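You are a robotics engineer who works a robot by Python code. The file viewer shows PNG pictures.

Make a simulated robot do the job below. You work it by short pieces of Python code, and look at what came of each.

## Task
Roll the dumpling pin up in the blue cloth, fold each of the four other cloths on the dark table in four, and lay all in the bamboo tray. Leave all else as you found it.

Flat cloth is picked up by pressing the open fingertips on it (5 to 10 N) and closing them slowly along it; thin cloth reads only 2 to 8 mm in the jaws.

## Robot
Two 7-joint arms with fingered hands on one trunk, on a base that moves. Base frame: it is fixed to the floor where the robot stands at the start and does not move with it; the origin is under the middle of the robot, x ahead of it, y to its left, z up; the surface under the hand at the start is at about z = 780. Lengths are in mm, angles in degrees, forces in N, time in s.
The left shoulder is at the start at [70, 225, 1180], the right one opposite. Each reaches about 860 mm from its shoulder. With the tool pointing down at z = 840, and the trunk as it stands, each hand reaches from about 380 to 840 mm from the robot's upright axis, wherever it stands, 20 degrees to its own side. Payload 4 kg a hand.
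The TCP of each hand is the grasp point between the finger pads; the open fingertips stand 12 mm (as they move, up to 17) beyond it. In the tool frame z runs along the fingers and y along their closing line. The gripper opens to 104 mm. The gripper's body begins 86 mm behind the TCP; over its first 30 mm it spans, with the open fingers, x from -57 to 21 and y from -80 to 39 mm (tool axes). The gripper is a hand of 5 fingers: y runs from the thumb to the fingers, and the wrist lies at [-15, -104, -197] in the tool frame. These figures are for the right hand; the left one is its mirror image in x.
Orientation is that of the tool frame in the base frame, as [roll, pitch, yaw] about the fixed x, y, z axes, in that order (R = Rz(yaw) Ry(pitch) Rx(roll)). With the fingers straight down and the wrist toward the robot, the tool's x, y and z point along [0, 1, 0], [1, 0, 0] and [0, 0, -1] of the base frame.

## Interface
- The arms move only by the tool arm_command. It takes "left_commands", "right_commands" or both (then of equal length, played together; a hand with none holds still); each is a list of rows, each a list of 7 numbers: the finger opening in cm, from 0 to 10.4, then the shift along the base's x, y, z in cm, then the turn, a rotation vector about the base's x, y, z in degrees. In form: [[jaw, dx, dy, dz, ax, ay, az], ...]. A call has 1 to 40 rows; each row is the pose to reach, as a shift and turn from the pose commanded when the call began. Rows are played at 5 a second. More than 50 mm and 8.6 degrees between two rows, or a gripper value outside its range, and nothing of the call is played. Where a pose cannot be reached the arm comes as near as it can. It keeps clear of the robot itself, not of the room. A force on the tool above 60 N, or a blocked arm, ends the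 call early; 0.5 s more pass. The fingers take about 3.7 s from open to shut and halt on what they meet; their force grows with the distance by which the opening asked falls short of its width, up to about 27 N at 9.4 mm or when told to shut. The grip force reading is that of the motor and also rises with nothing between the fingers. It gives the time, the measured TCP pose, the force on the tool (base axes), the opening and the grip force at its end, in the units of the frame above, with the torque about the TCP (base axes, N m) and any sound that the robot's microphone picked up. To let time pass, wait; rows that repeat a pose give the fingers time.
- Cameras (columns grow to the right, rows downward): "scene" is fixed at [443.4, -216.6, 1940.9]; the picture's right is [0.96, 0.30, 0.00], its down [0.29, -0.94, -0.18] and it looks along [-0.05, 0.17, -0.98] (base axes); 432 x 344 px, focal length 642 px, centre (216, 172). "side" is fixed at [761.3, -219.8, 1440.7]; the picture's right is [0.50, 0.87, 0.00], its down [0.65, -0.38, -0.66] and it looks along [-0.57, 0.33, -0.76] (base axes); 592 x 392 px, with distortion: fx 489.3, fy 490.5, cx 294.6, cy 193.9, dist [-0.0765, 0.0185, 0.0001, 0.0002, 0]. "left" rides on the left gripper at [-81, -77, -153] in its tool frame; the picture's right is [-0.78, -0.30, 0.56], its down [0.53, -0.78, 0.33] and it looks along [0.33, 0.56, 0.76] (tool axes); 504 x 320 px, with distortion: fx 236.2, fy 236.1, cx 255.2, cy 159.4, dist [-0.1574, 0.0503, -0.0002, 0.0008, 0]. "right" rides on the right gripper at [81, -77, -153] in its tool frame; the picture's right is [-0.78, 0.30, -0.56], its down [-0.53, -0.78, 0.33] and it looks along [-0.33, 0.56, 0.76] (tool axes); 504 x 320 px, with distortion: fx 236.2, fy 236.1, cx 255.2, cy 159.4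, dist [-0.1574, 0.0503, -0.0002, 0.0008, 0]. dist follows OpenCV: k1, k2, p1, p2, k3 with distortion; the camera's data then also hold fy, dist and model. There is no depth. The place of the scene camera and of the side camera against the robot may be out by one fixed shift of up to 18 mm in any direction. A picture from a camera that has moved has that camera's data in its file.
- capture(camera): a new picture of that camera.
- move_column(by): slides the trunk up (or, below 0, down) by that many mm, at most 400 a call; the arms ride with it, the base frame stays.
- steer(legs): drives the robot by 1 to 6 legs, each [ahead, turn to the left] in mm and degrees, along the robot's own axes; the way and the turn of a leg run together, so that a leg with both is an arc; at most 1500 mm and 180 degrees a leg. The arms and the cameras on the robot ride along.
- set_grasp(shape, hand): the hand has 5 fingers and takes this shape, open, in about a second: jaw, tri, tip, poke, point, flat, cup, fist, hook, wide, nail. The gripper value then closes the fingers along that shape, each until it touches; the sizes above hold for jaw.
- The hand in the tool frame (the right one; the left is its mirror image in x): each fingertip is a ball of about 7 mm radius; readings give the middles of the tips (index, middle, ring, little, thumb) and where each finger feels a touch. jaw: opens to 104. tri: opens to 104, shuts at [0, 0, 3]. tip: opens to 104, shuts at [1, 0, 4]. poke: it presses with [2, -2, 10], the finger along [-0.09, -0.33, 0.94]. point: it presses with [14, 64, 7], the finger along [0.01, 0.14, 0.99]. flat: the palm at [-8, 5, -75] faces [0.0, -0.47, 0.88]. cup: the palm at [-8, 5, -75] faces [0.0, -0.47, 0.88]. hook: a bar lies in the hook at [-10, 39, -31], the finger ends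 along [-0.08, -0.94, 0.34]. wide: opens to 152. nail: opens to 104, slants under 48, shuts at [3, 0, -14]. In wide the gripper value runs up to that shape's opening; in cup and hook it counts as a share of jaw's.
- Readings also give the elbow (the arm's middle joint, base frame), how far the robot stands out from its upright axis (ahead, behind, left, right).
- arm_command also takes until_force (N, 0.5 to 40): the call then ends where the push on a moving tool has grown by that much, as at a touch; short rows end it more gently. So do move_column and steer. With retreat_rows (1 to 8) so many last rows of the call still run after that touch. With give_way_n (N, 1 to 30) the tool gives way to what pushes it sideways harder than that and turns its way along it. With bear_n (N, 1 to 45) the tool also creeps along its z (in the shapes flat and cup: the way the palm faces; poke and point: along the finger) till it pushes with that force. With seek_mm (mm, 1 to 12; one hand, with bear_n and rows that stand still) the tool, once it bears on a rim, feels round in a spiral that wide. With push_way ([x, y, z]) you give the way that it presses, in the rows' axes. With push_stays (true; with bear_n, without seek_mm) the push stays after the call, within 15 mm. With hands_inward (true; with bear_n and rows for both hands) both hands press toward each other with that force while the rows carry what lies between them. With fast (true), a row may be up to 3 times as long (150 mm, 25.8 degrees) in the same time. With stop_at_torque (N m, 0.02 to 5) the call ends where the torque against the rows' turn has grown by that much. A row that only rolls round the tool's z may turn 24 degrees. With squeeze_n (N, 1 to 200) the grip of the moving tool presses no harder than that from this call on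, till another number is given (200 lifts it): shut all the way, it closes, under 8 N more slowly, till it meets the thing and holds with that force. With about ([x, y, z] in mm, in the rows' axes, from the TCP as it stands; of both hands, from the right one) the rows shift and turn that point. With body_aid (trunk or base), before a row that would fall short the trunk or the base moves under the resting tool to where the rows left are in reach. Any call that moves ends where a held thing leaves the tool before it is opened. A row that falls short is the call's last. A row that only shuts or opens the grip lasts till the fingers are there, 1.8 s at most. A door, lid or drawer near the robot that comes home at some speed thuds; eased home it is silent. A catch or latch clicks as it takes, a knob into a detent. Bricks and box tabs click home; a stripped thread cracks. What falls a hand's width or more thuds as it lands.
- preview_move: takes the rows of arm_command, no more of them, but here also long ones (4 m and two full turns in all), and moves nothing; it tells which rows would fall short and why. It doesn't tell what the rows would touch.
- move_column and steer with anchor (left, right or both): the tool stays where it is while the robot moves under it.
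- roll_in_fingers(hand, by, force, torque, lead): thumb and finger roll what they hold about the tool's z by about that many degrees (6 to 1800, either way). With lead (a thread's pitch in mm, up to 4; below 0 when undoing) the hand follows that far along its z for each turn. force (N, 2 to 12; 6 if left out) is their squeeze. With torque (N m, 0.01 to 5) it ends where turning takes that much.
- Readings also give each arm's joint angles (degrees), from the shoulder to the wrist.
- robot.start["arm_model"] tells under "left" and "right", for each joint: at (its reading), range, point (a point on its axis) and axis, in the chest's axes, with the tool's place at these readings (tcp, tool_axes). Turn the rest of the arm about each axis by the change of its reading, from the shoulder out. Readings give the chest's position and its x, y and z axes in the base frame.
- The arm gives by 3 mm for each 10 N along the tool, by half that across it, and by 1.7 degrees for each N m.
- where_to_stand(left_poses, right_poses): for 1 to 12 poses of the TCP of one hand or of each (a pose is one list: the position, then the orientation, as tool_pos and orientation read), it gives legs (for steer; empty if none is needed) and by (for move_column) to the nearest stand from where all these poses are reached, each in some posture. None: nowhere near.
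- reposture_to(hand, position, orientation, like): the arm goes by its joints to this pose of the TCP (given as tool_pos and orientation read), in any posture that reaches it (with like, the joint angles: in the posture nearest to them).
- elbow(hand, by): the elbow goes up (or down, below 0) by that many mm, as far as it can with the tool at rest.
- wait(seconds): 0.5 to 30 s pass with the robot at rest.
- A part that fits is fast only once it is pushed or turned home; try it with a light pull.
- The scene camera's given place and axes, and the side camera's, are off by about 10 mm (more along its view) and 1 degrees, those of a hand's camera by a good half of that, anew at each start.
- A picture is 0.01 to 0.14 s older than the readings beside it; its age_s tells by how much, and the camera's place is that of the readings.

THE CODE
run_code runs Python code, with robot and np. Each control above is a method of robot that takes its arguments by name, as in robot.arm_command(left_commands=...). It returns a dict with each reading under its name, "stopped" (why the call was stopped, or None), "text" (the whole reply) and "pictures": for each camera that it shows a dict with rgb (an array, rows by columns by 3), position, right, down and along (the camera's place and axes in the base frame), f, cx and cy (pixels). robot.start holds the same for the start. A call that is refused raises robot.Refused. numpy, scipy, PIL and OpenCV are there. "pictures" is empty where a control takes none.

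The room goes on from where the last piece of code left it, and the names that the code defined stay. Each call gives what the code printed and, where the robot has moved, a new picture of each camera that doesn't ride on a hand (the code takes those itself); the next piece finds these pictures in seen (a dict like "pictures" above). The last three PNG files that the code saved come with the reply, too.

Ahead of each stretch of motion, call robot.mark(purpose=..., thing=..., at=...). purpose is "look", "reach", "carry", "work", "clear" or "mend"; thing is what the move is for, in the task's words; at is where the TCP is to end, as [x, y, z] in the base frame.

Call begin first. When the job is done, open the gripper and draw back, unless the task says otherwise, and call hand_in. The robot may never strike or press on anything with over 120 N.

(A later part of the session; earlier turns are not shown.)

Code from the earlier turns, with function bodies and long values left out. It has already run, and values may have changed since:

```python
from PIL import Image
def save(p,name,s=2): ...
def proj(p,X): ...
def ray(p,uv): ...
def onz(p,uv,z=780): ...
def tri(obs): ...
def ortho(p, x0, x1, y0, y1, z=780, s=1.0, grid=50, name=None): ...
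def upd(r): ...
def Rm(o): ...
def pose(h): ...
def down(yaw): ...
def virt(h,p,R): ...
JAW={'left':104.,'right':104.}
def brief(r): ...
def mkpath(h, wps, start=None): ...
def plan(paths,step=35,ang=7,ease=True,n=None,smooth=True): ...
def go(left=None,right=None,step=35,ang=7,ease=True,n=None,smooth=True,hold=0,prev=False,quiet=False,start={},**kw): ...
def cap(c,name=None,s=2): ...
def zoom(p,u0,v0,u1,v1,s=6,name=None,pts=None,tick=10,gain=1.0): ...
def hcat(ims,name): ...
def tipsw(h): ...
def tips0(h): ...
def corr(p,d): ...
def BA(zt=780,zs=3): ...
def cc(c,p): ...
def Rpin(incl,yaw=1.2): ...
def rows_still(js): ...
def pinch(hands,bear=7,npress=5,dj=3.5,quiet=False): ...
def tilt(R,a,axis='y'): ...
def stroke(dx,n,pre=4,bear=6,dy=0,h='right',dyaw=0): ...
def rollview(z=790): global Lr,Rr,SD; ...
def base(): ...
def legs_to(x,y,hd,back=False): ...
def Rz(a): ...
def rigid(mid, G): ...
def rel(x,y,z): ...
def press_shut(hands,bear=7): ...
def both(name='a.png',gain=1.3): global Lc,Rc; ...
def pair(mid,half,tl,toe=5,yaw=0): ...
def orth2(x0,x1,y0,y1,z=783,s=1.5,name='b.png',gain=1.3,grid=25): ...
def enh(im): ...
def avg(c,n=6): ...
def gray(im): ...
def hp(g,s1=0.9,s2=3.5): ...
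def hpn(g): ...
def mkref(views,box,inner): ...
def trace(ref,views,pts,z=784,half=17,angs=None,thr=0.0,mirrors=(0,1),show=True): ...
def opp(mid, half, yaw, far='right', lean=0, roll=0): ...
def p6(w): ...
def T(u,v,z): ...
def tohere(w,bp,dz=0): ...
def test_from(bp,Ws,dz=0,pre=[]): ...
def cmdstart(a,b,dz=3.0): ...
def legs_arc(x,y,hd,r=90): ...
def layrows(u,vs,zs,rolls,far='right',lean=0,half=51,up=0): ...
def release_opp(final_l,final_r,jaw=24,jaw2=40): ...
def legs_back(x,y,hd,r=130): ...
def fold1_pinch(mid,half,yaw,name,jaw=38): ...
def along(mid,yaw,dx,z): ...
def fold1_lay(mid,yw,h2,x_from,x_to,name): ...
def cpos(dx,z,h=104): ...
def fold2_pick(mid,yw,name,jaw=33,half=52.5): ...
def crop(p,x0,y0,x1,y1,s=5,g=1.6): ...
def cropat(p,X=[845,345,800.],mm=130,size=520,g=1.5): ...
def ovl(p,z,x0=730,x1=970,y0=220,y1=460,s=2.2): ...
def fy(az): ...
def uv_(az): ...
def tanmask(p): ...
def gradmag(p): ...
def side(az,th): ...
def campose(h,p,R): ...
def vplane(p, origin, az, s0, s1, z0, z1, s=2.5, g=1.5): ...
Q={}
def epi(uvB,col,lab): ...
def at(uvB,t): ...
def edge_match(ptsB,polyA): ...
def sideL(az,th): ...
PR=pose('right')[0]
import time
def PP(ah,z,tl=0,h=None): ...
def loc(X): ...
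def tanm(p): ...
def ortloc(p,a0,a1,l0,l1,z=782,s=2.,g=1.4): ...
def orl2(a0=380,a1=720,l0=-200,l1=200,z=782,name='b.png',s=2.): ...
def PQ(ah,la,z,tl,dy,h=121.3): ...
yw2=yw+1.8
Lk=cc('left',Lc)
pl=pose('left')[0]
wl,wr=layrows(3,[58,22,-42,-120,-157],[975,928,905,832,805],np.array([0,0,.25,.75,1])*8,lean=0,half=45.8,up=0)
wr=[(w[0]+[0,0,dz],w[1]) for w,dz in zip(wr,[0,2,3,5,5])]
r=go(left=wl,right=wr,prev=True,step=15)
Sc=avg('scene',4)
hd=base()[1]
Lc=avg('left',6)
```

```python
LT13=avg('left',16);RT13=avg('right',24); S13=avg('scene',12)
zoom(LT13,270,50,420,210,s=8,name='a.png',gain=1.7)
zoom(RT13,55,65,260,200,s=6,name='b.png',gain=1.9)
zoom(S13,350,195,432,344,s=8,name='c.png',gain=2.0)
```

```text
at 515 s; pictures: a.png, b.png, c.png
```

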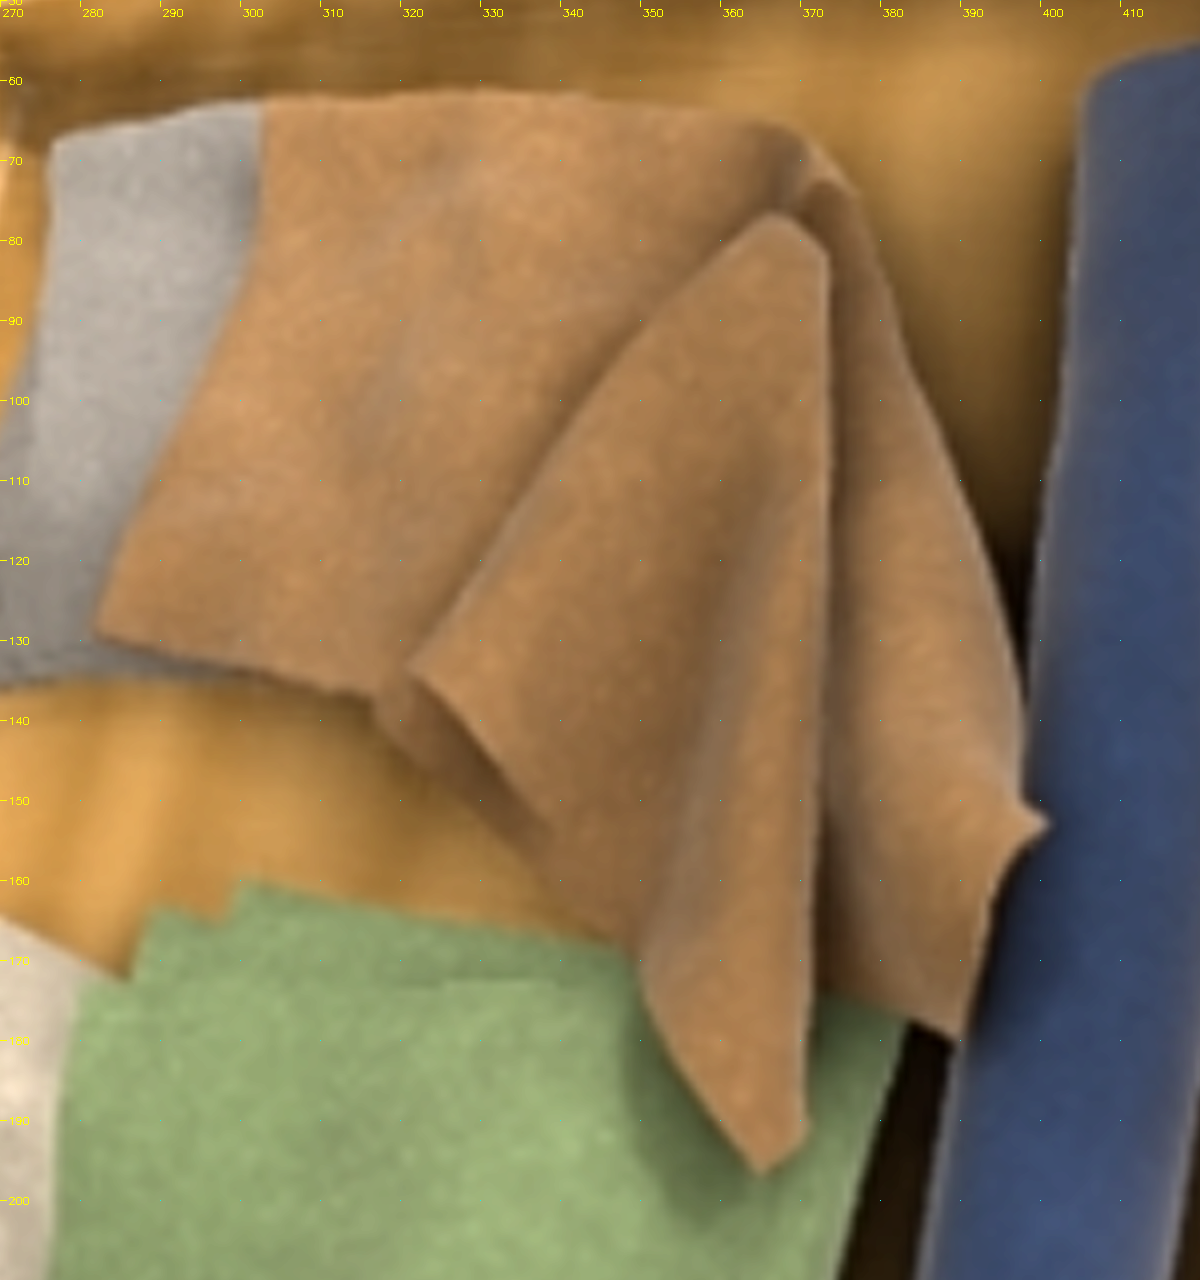

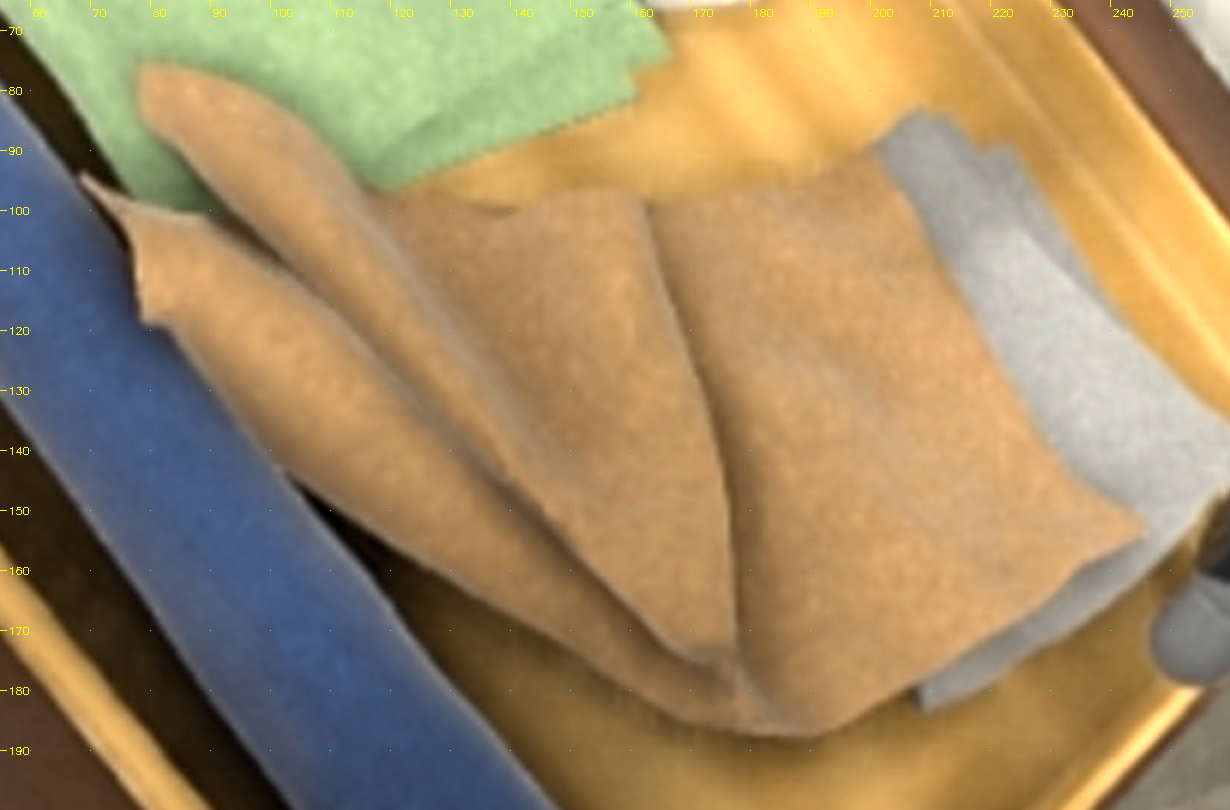

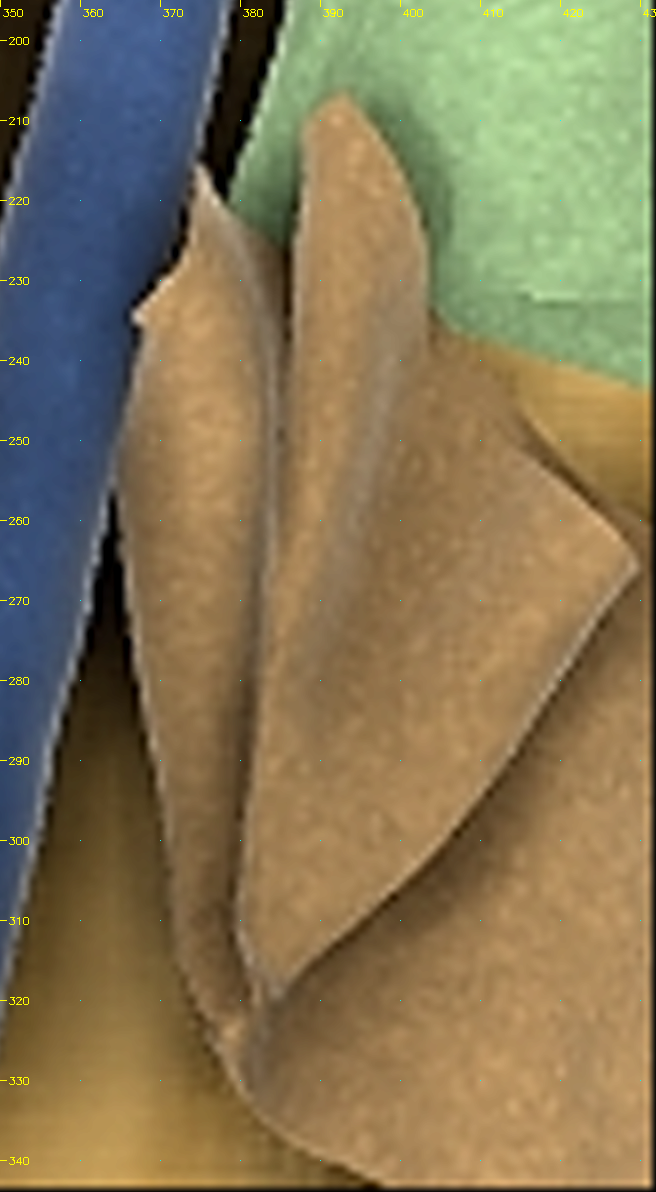

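```python
A,B,S=cc('left',LT13),cc('right',RT13),cc('scene',S13)
F={'outer corner':[(282,129),(201,90),None],
'pleat':[(321,133),(161.5,97.5),(430,265.5)],
'tip up':[(365,196.5),(79,76.5),(393,206.5)],
'tip up2':[(370.5,192),(78,83),(388.5,211)],
'low vertex':[(389.5,180),(68,94),(375,215.5)],
'low spike':[(401,153),(79,118),(366.5,234.5)],
'apex':[(367,77),(177,174),(384,319)],
'spine far':[(303,62.5),(245.5,152),None]}
for k,v in F.items():
    X,res=tri([(p,uv) for p,uv in zip((A,B,S),v) if uv]); Q[k]=X; print(k,X.round(1),res,'from near pinch',np.linalg.norm(X-[757,-204,797]).round())
```

```text
outer corner [880.4 -82.5 802.8] [array([-0.2, -0.1]), array([-0.2,  0.1])] from near pinch 173.0
pleat [798.9 -75.4 816.7] [array([-0.1, -0.2]), array([1.4, 0.6]), array([-0.6, -1.5])] from near pinch 137.0
tip up [716.    4.7 808.3] [array([ 0.4, -0.3]), array([1.4, 0. ]), array([-0.5, -0.9])] from near pinch 213.0
tip up2 [710.8  -3.7 806.2] [array([ 0.6, -0.7]), array([1.9, 0.3]), array([-0.4, -1.5])] from near pinch 206.0
low vertex [688.7 -20.9 817.5] [array([ 1.2, -0.2]), array([1.8, 0.2]), array([-0., -1.])] from near pinch 196.0
low spike [682.2 -57.5 819.7] [array([ 0.4, -0.3]), array([1.3, 0.1]), array([-0.3, -0.9])] from near pinch 166.0
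apex [ 750.9 -184.5  804.1] [array([0.4, 0.1]), array([1.1, 0.6]), array([ 0.2, -1. ])] from near pinch 22.0
spine far [ 873.  -218.6  811.4] [array([0.3, 0.2]), array([ 0.3, -0.2])] from near pinch 118.0
at 515 s; pictures: none, as the robot has not moved
```

```python
print('far-side edge'); edge_match([(80,76),(88,76),(98,80),(106,86),(112,92),(116,97),(127,97.5),(140,100),(150,97)],[(365,196.5),(358,188),(352,178),(349,168),(340,155),(330,142),(321,133)])
print('near silhouette'); edge_match([(78,83),(85,90),(95,102),(110,118),(130,138)],[(370.5,192),(371.5,170),(372.5,150),(373.5,120),(373,85)])
print('low tube edge'); edge_match([(68,94),(78,99),(88,101)],[(389.5,180),(383,177),(373,174)])
print('low tube near'); edge_match([(72,99),(77,105),(79,118),(90,130)],[(389.5,180),(392,170),(394,160),(401,153),(398,145),(396,128)])
for z in (805,820):
    ims=[np.clip(ortho(p,670,790,-90,30,z=z,s=4.2,grid=10)*1.5,0,255).astype(np.uint8) for p in (A,B,S)]
    if z==805: top=np.hstack(ims)
    else: Image.fromarray(np.vstack([top,np.hstack(ims)])).save('a.png')
print(A['position'],B['position'])
```

```text
far-side edge
(80, 76) [715.8   5.2 808.9] 0.4
(88, 76) [723.7  -0.8 812.7] 0.0
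(98, 80) [733.2  -9.9 810.5] 0.0
(106, 86) [741.  -18.1 802.6] 0.1
(112, 92) [746.5 -26.1 794.9] 0.0
(116, 97) [750.8 -31.4 786.2] 0.1
(127, 97.5) [760.7 -43.5 795.9] 0.0
(140, 100) [774.6 -56.4 798.8] 0.1
(150, 97) [783.7 -64.5 813.4] 0.1
near silhouette
(78, 83) [708.9  -2.3 806.2] 1.9
(85, 90) [713.9 -10.9 798.3] 0.1
(95, 102) [718.2 -29.5 791.2] 0.0
(110, 118) [723.3 -60.2 789.9] 0.1
(130, 138) [ 729.2 -101.3  793.7] 0.1
low tube edge
(68, 94) [687.1 -19.7 817.2] 2.5
(78, 99) [696.8 -24.7 806.2] 0.1
(88, 101) [708.4 -28.6 799.2] 0.1
low tube near
(72, 99) [679.7 -46.1 849.1] 0.1
(77, 105) [690.6 -33.7 809. ] 0.0
(79, 118) [680.9 -56.6 819.8] 1.5
(90, 130) [694.9 -57.1 772.4] 0.0
[ 652.06446775   58.38671586 1133.58518864] [ 610.09664428 -204.33364938 1128.47933741]
at 515 s; pictures: a.png
```

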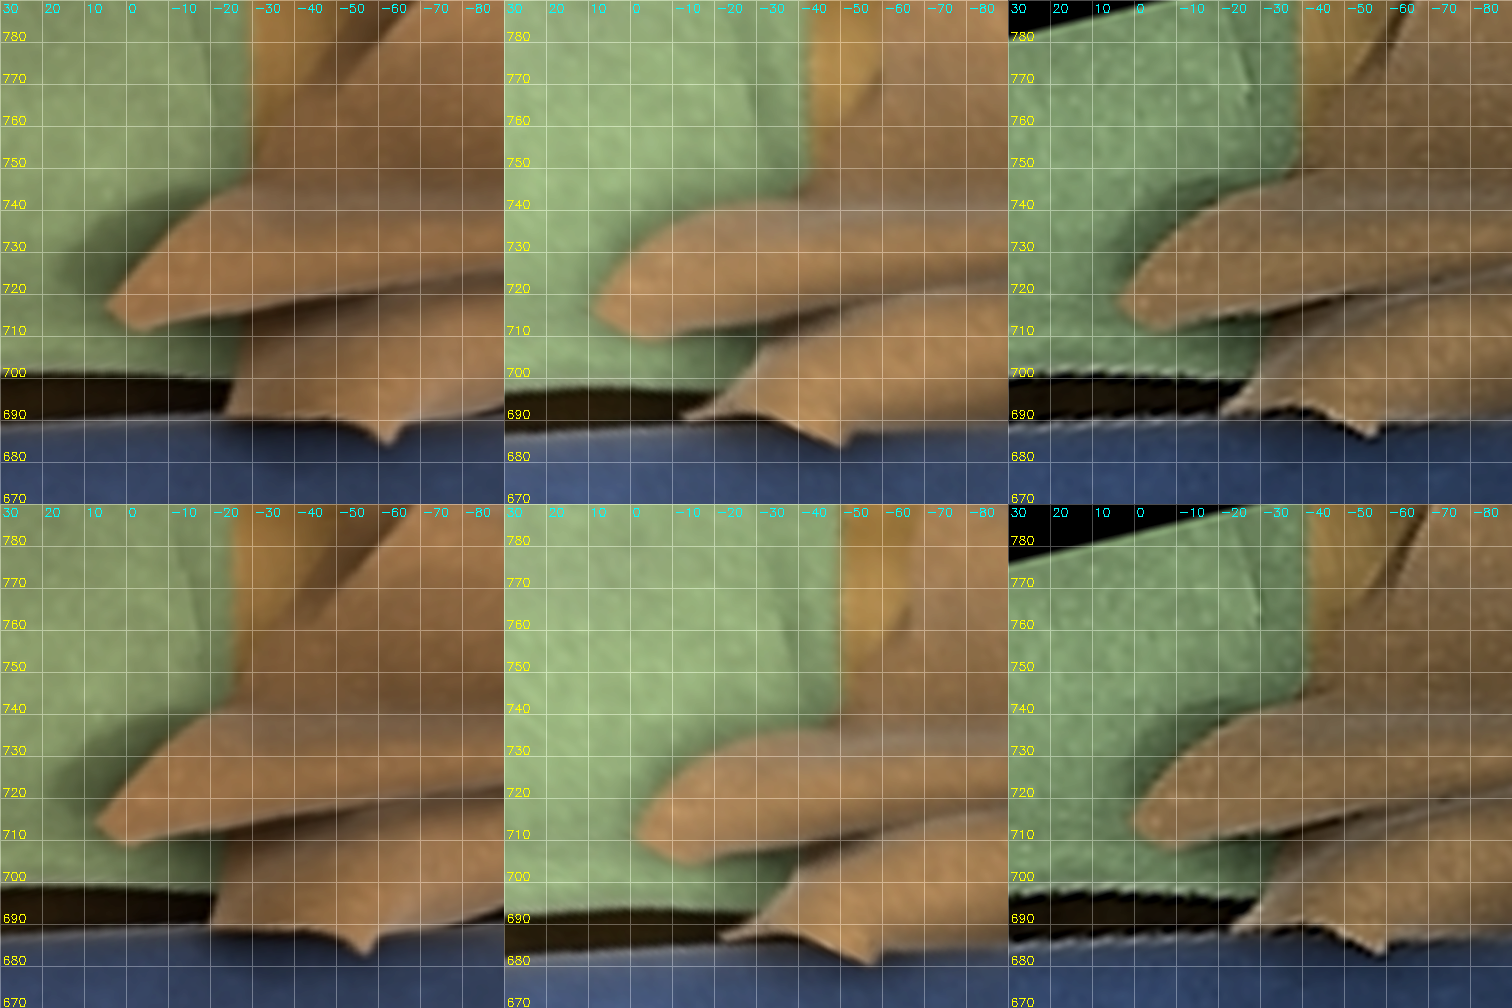

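```python
g=np.array([730.5,-43,811.]); R=fy(10)
wr=[([715,-110,915],fy(16),28),(g+[0,-3,42],R,26)]
wl=[([790,170,985],fy(-45),30)]*2
r=go(right=wr,left=[([782,120,983],fy(-46),34),wl[0]],prev=True)
if 'every row is in reach' in r['text']:
    robot.mark(purpose='mend',thing='tan cloth: take it out to refold',at=g.tolist())
    go(right=wr,left=[([782,120,983],fy(-46),34),wl[0]],step=26)
LT14=avg('left',8);RT14=avg('right',12); Lc,Rc=LT14,RT14
both()
zoom(RT14,130,130,300,290,s=6,name='b.png',gain=1.8)
```

```text
8 rows: every row is in reach
t=518.0 stopped=None
 L [789.6, 169.6, 984.5] [180.0, 0.1, 45.0] F=[-0.6, 0.5, -0.8] open=30.0 grip=0.0
 R [730.2, -45.9, 852.2] [-179.8, -0.1, 99.9] F=[-0.4, 1.1, -1.4] open=28.2 grip=0.0
  left joints allow a turn about the tool's z of: [190.0, -140.0]
  right joints allow a turn about the tool's z of: [110.0, -220.0]
at 518 s; pictures: scene, side, a.png, b.png
```

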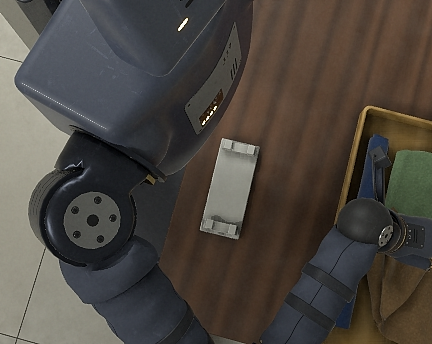

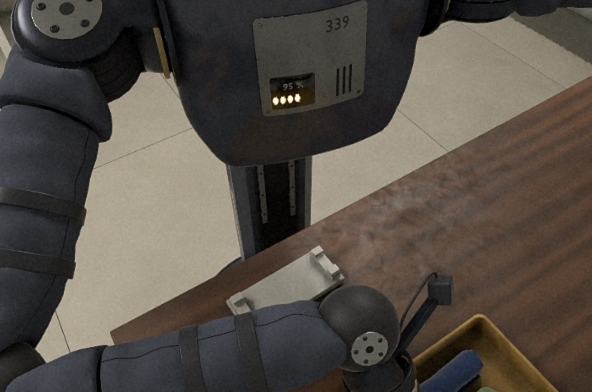

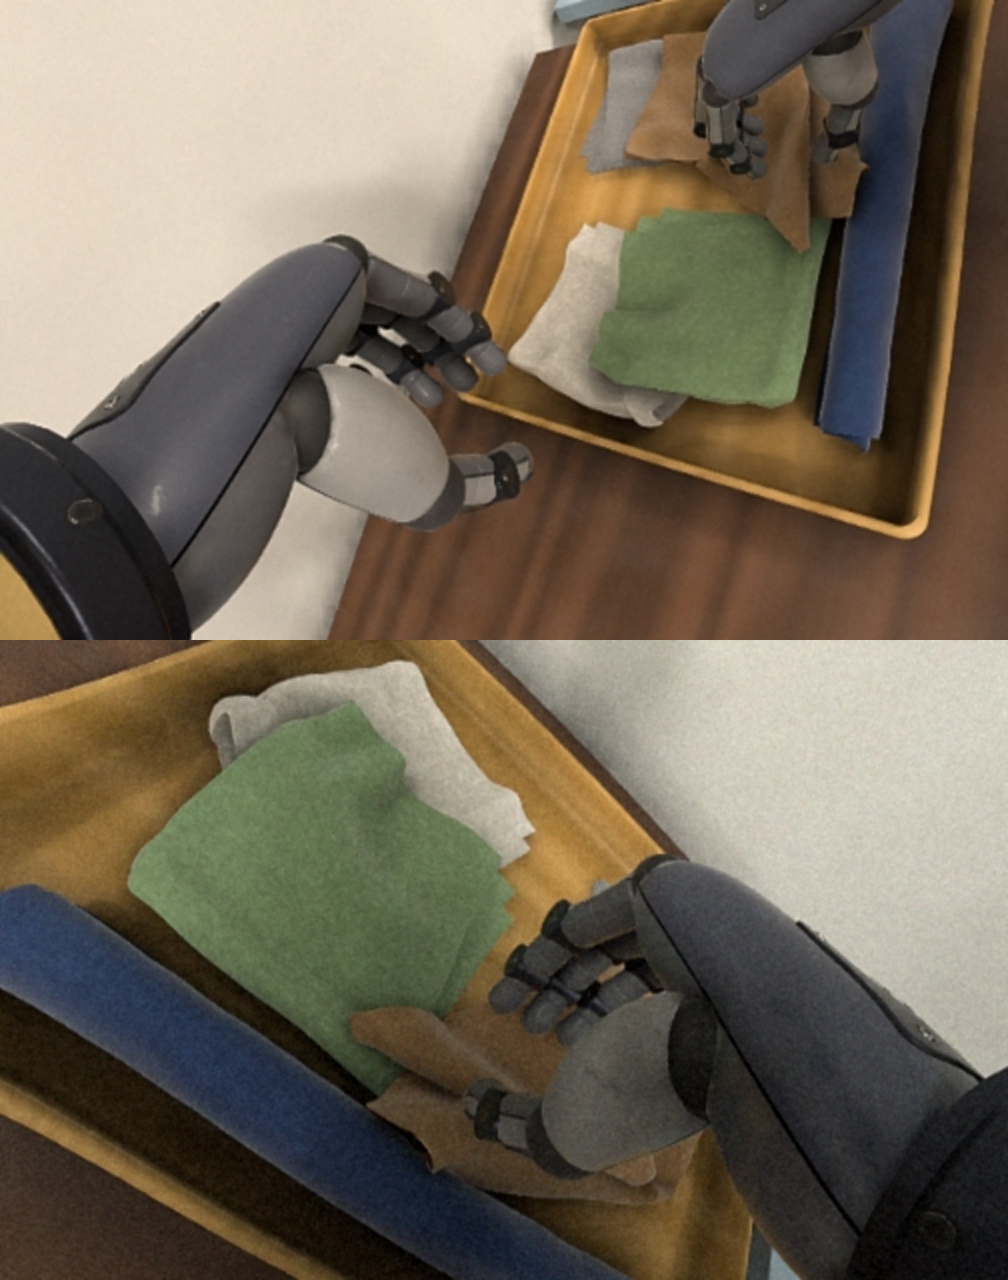

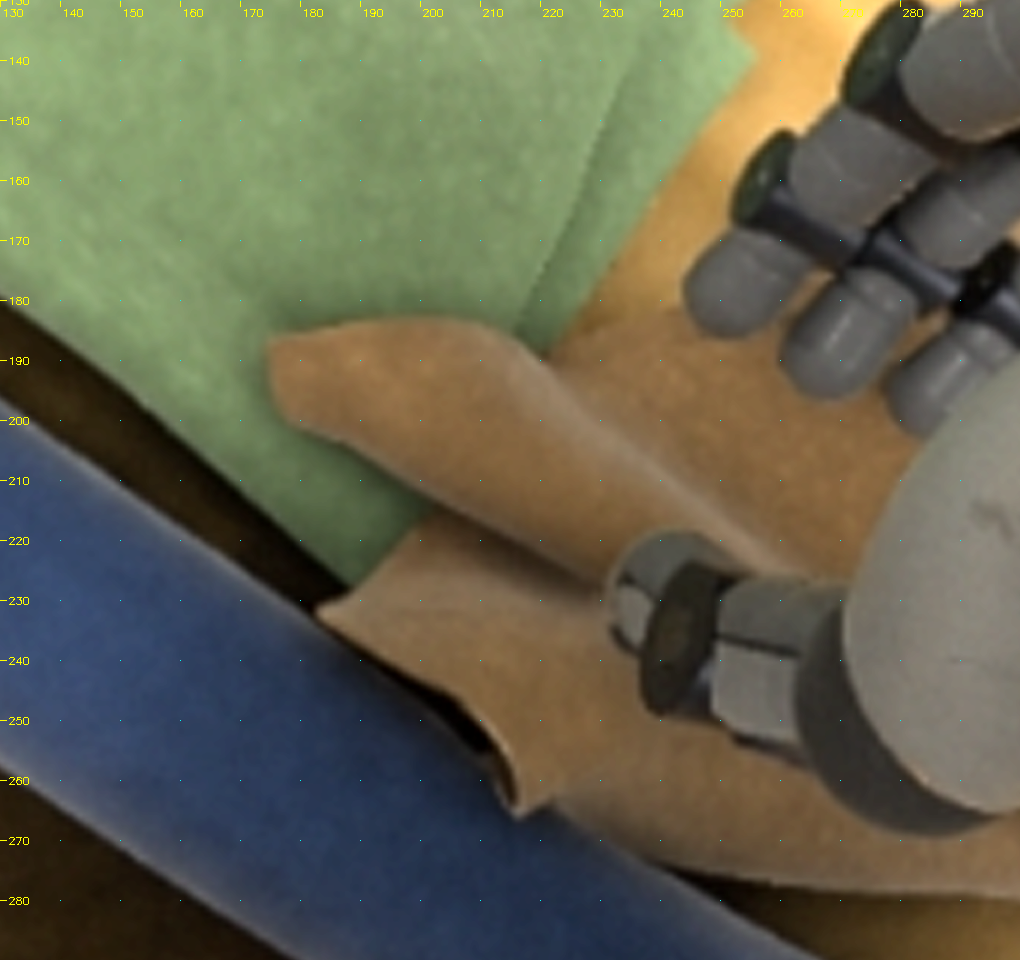

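```python
B2=cc('right',RT14)
for uv in [(175,187),(205,183),(220,191),(235,205),(250,220),(200,212),(225,225)]:
    print(uv,[onz(B2,uv,z)[0][:2].round() for z in (800,810,820)])
g=np.array([730,-40,811.])
go(right=[(g,R,26)],step=12)
r=upd(robot.arm_command(right_commands=rows_still([0,0]),squeeze_n=200)); JAW['right']=0.; brief(r)
Lc=avg('left',4);Rc=avg('right',6)
zoom(Rc,130,130,300,290,s=6,name='b.png',gain=1.8)
zoom(Lc,330,40,460,150,s=7,name='a.png',gain=1.6)
```

```text
(175, 187) [array([719.,   3.]), array([716.,   4.]), array([712.,   4.])]
(205, 183) [array([741., -16.]), array([736., -14.]), array([731., -13.])]
(220, 191) [array([745., -32.]), array([740., -30.]), array([735., -27.])]
(235, 205) [array([744., -53.]), array([739., -49.]), array([734., -46.])]
(250, 220) [array([741., -74.]), array([737., -70.]), array([732., -65.])]
(200, 212) [array([716., -28.]), array([712., -26.]), array([709., -24.])]
(225, 225) [array([721., -55.]), array([717., -51.]), array([713., -47.])]
t=519.4 stopped=None
 L [789.6, 169.7, 984.7] [179.9, 0.1, 45.0] F=[-0.6, 0.8, -0.6] open=30.0 grip=0.1
 R [730.4, -39.7, 811.9] [-179.8, -0.1, 100.0] F=[0.4, 1.2, -0.7] open=28.2 grip=0.0
  right joints allow a turn about the tool's z of: [110.0, -220.0]
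t=521.7 stopped=None
 L [789.6, 169.7, 984.7] [179.9, 0.1, 45.0] F=[-0.6, 0.8, -0.8] open=30.0 grip=0.1
 R [730.3, -39.9, 811.9] [-179.8, -0.1, 100.0] F=[0.5, 1.1, -0.7] open=0.0 grip=26.8
  right joints allow a turn about the tool's z of: [110.0, -220.0]
at 522 s; pictures: scene, side, b.png, a.png
```

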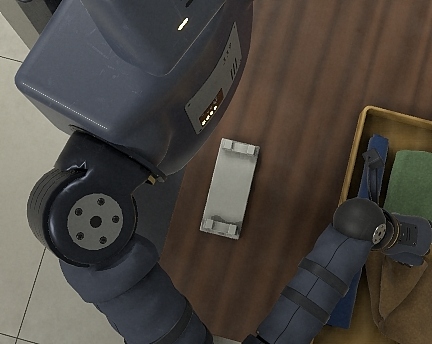

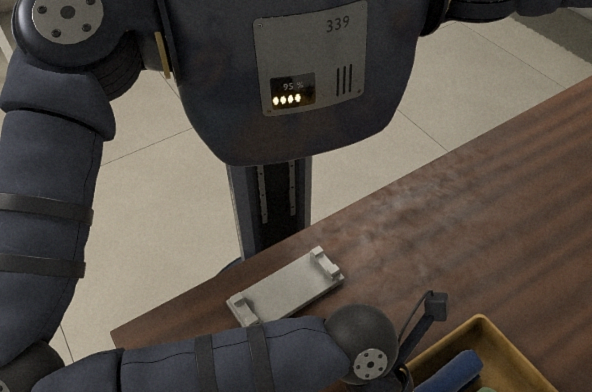

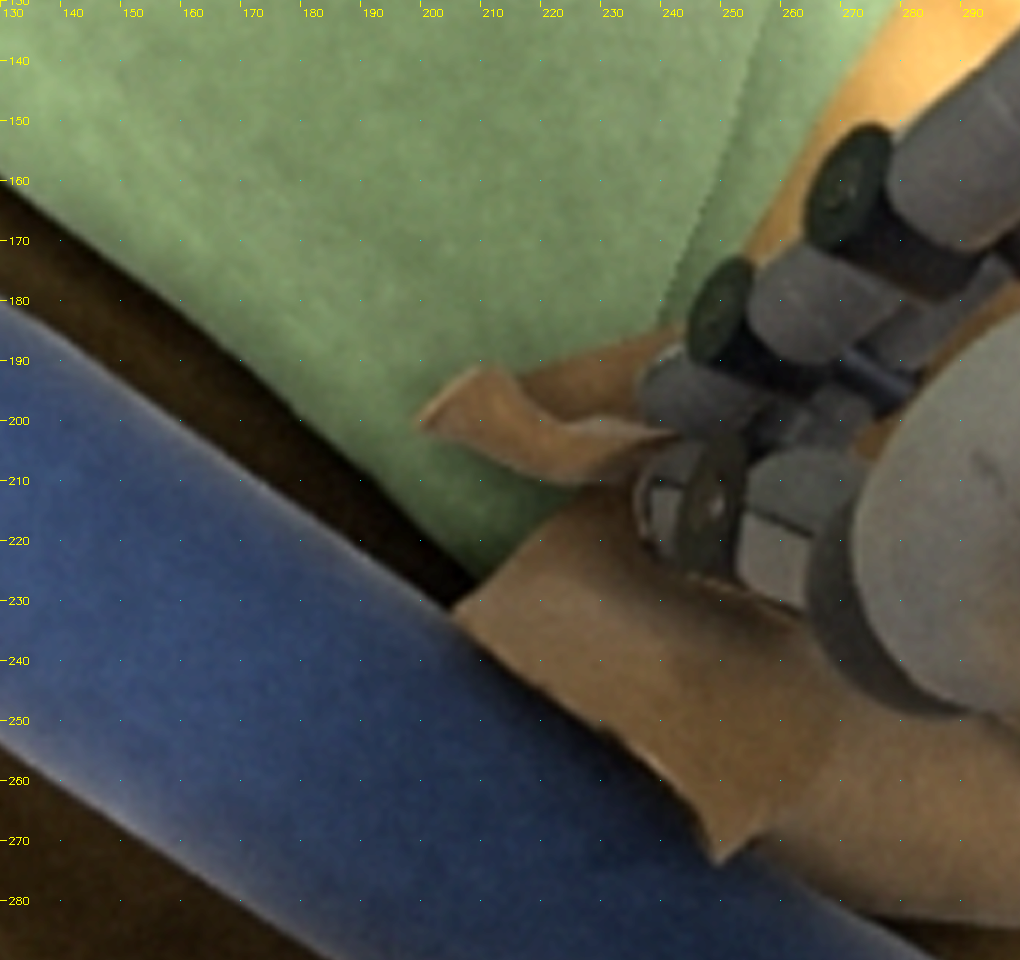

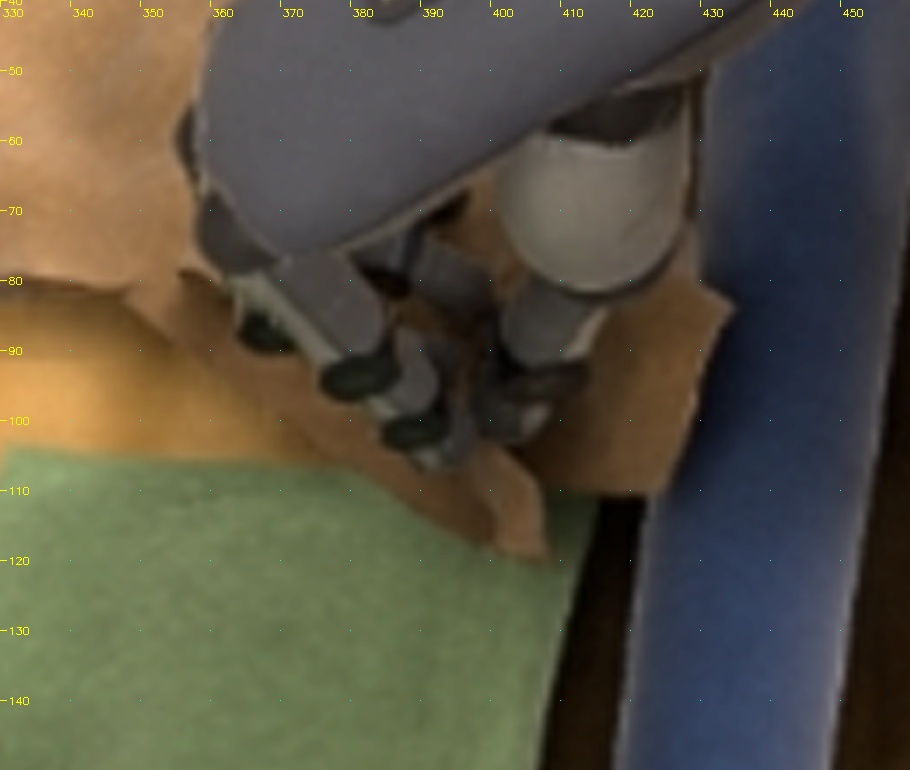

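```python
wr=[([735,-50,870],R),([775,-95,980],fy(5)),([805,-100,1120],fy(0))]
r=go(right=wr,prev=True)
if 'every row is in reach' in r['text']:
    robot.mark(purpose='mend',thing='tan cloth: take it out to refold',at=[805,-100,1215])
    go(right=wr,step=17)
time.sleep(.5)
both()
```

```text
11 rows: every row is in reach
t=526.3 stopped=None
 L [789.7, 169.7, 984.7] [179.9, 0.1, 45.0] F=[-0.7, 1.2, -0.7] open=30.0 grip=0.1
 R [804.5, -100.1, 1119.6] [179.9, 0.4, 90.1] F=[-0.5, 0.7, -1.1] open=0.0 grip=26.9
  right joints allow a turn about the tool's z of: [130.0, -140.0]
at 528 s; pictures: scene, side, a.png
```

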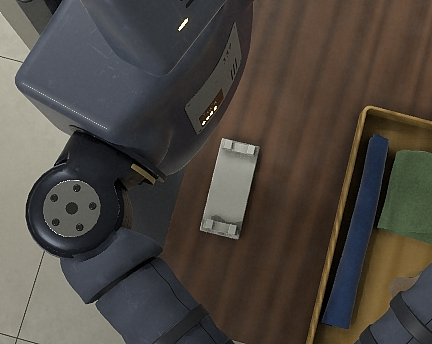

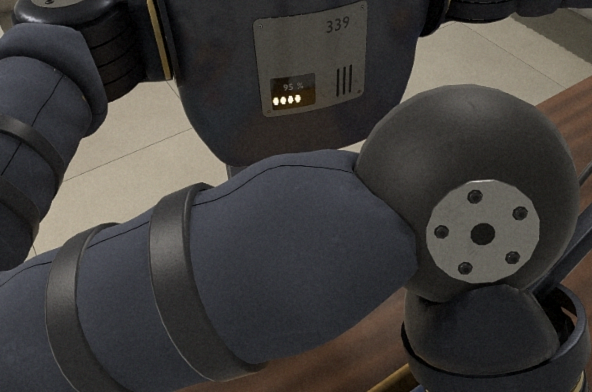

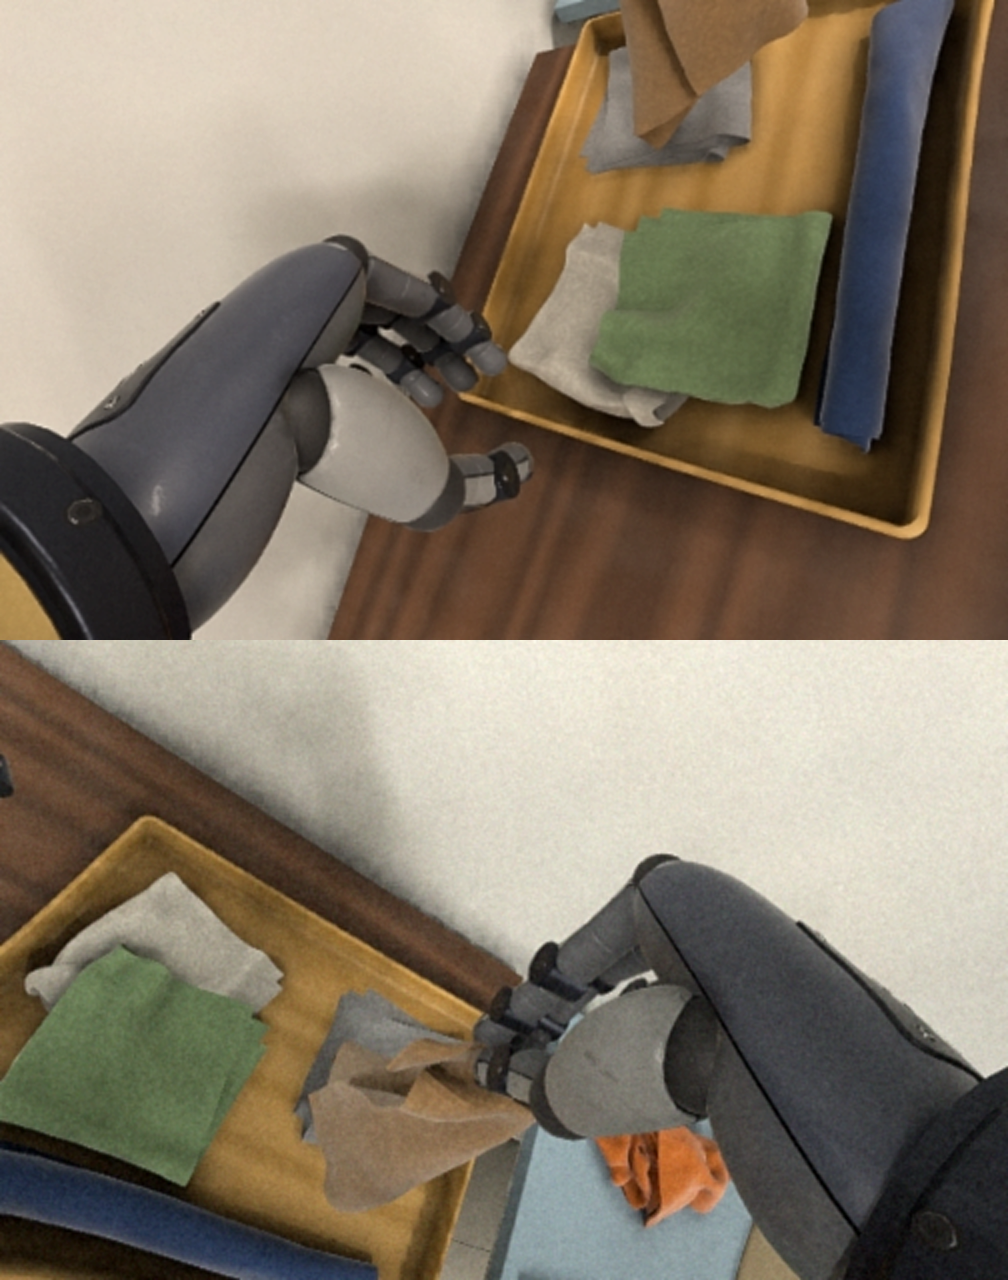

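```python
hd=base()[1]
wr=[([800,-95,1215],fy(hd-8))]
wl=[(rel(490,215,1020),sideL(hd-80,65),30)]
r=go(right=wr,left=wl,prev=True)
if 'every row is in reach' in r['text']:
    go(right=wr,left=wl,step=14,ang=6)
    robot.mark(purpose='mend',thing='tan cloth: refold',at=[750,300,1215])
    r=upd(robot.steer(legs=[[0,round(32-hd,1)]])); brief(r); print(base())
time.sleep(2)
def look_hang(n=8):
    global A,B,Lc,Rc,PR
    Lc=avg('left',n);Rc=avg('right',n); A,B=cc('left',Lc),cc('right',Rc); PR=pose('right')[0]
    azv=np.degrees(np.arctan2(*(PR-A['position'])[1::-1])); print('view az',azv)
    Image.fromarray(vplane(A,PR,azv-90,-130,130,810,1220,s=3,g=1.4)).save('b.png')
both(); look_hang()
```

```text
12 rows: every row is in reach
t=533.2 stopped=None
 L [793.1, 162.2, 1020.5] [-179.5, 64.6, 88.6] F=[1.0, 4.5, -2.1] open=30.0 grip=0.0
 R [800.1, -94.8, 1214.7] [-179.9, 0.0, 70.5] F=[-2.2, 0.4, -1.1] open=0.0 grip=27.3
  left joints allow a turn about the tool's z of: [0.0, 0.0]
  right joints allow a turn about the tool's z of: [80.0, -140.0]
t=535.9 stopped=None
 L [576.1, 488.8, 1020.3] [-179.5, 64.5, 131.6] F=[-1.6, 4.0, -1.3] open=30.0 grip=0.1
 R [757.0, 305.6, 1214.8] [-179.9, 0.0, 113.5] F=[-1.4, 0.2, 0.7] open=0.0 grip=26.3
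(array([270.2,  49.8]), 31.46487302095283)
view az -33.97462106992447
at 539 s; pictures: scene, side, a.png, b.png
```

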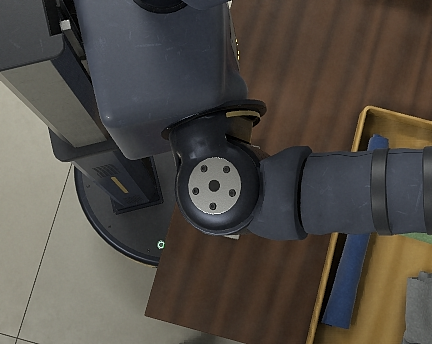

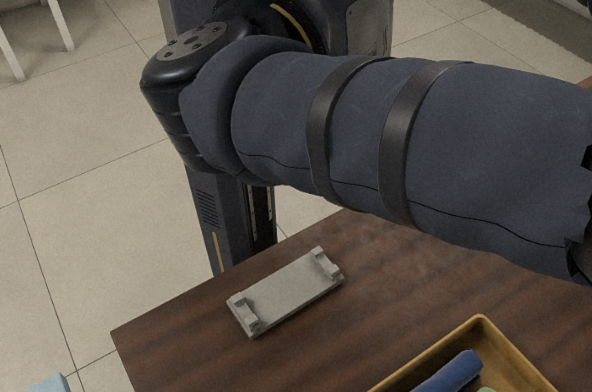

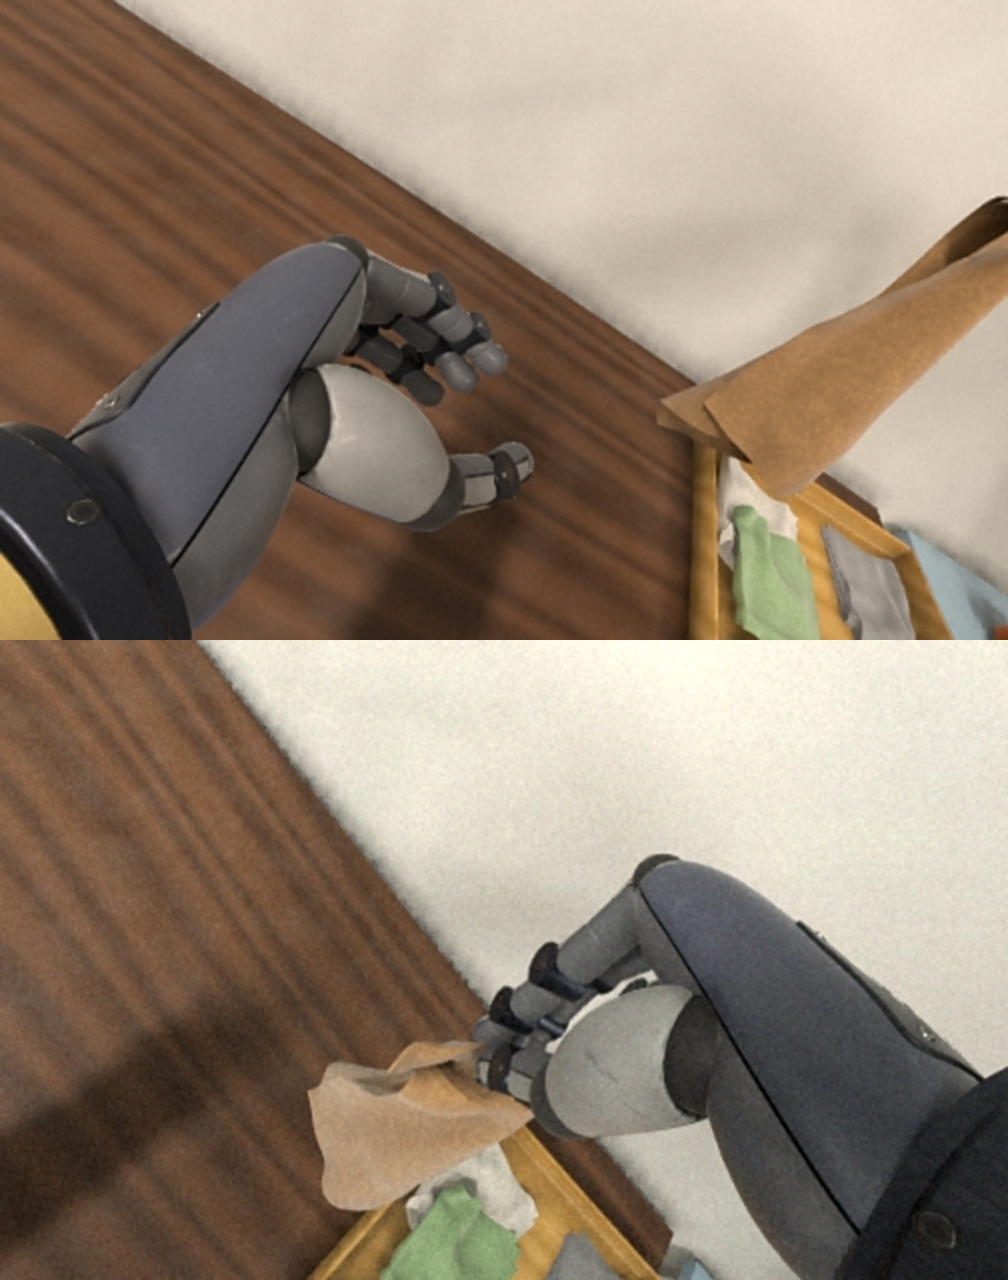

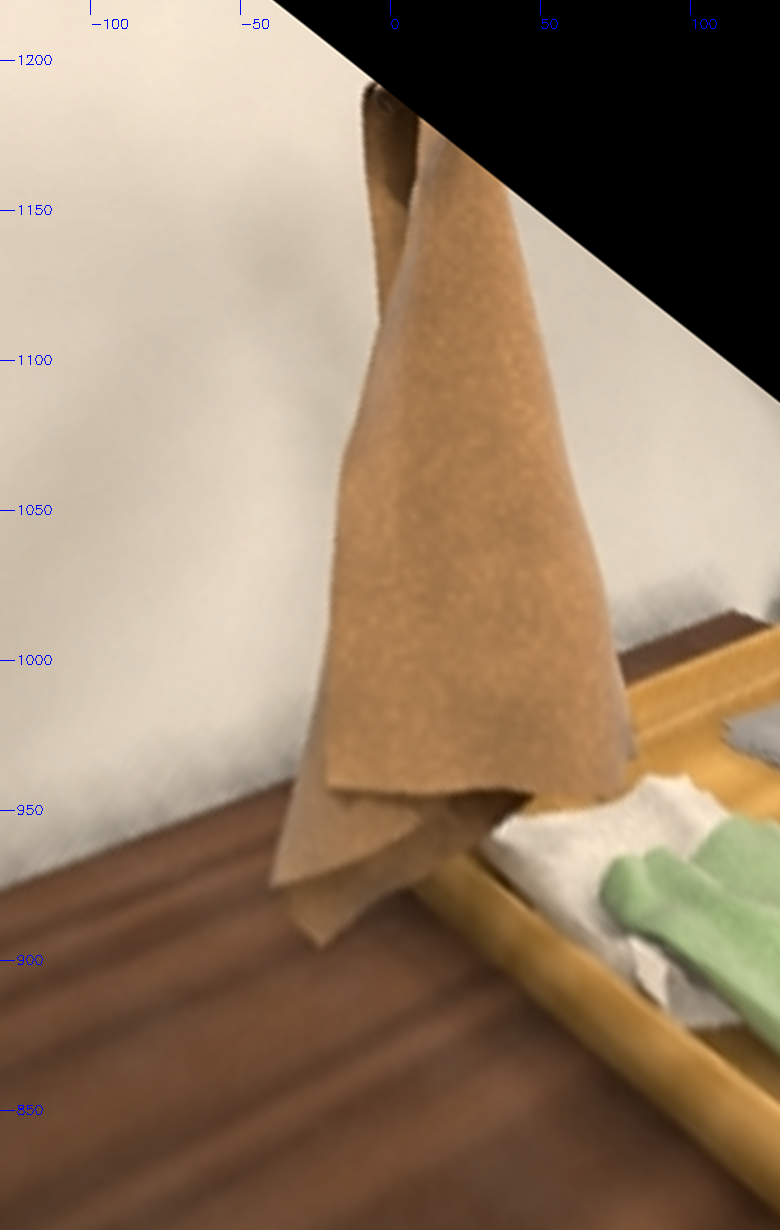

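```python
LT15,RT15=Lc,Rc
zoom(LT15,315,150,445,260,s=8,name='a.png',gain=1.5)
zoom(RT15,140,185,275,295,s=8,name='b.png',gain=1.5)
X,res=tri([(A,(351.5,201.5)),(B,(154,226))]); print(X.round(1),res,np.linalg.norm(X-PR))
```

```text
[743.1 328.6 968.9] [array([1. , 1.6]), array([-0.1, -1.9])] 247.4105893659741
at 539 s; pictures: a.png, b.png
```

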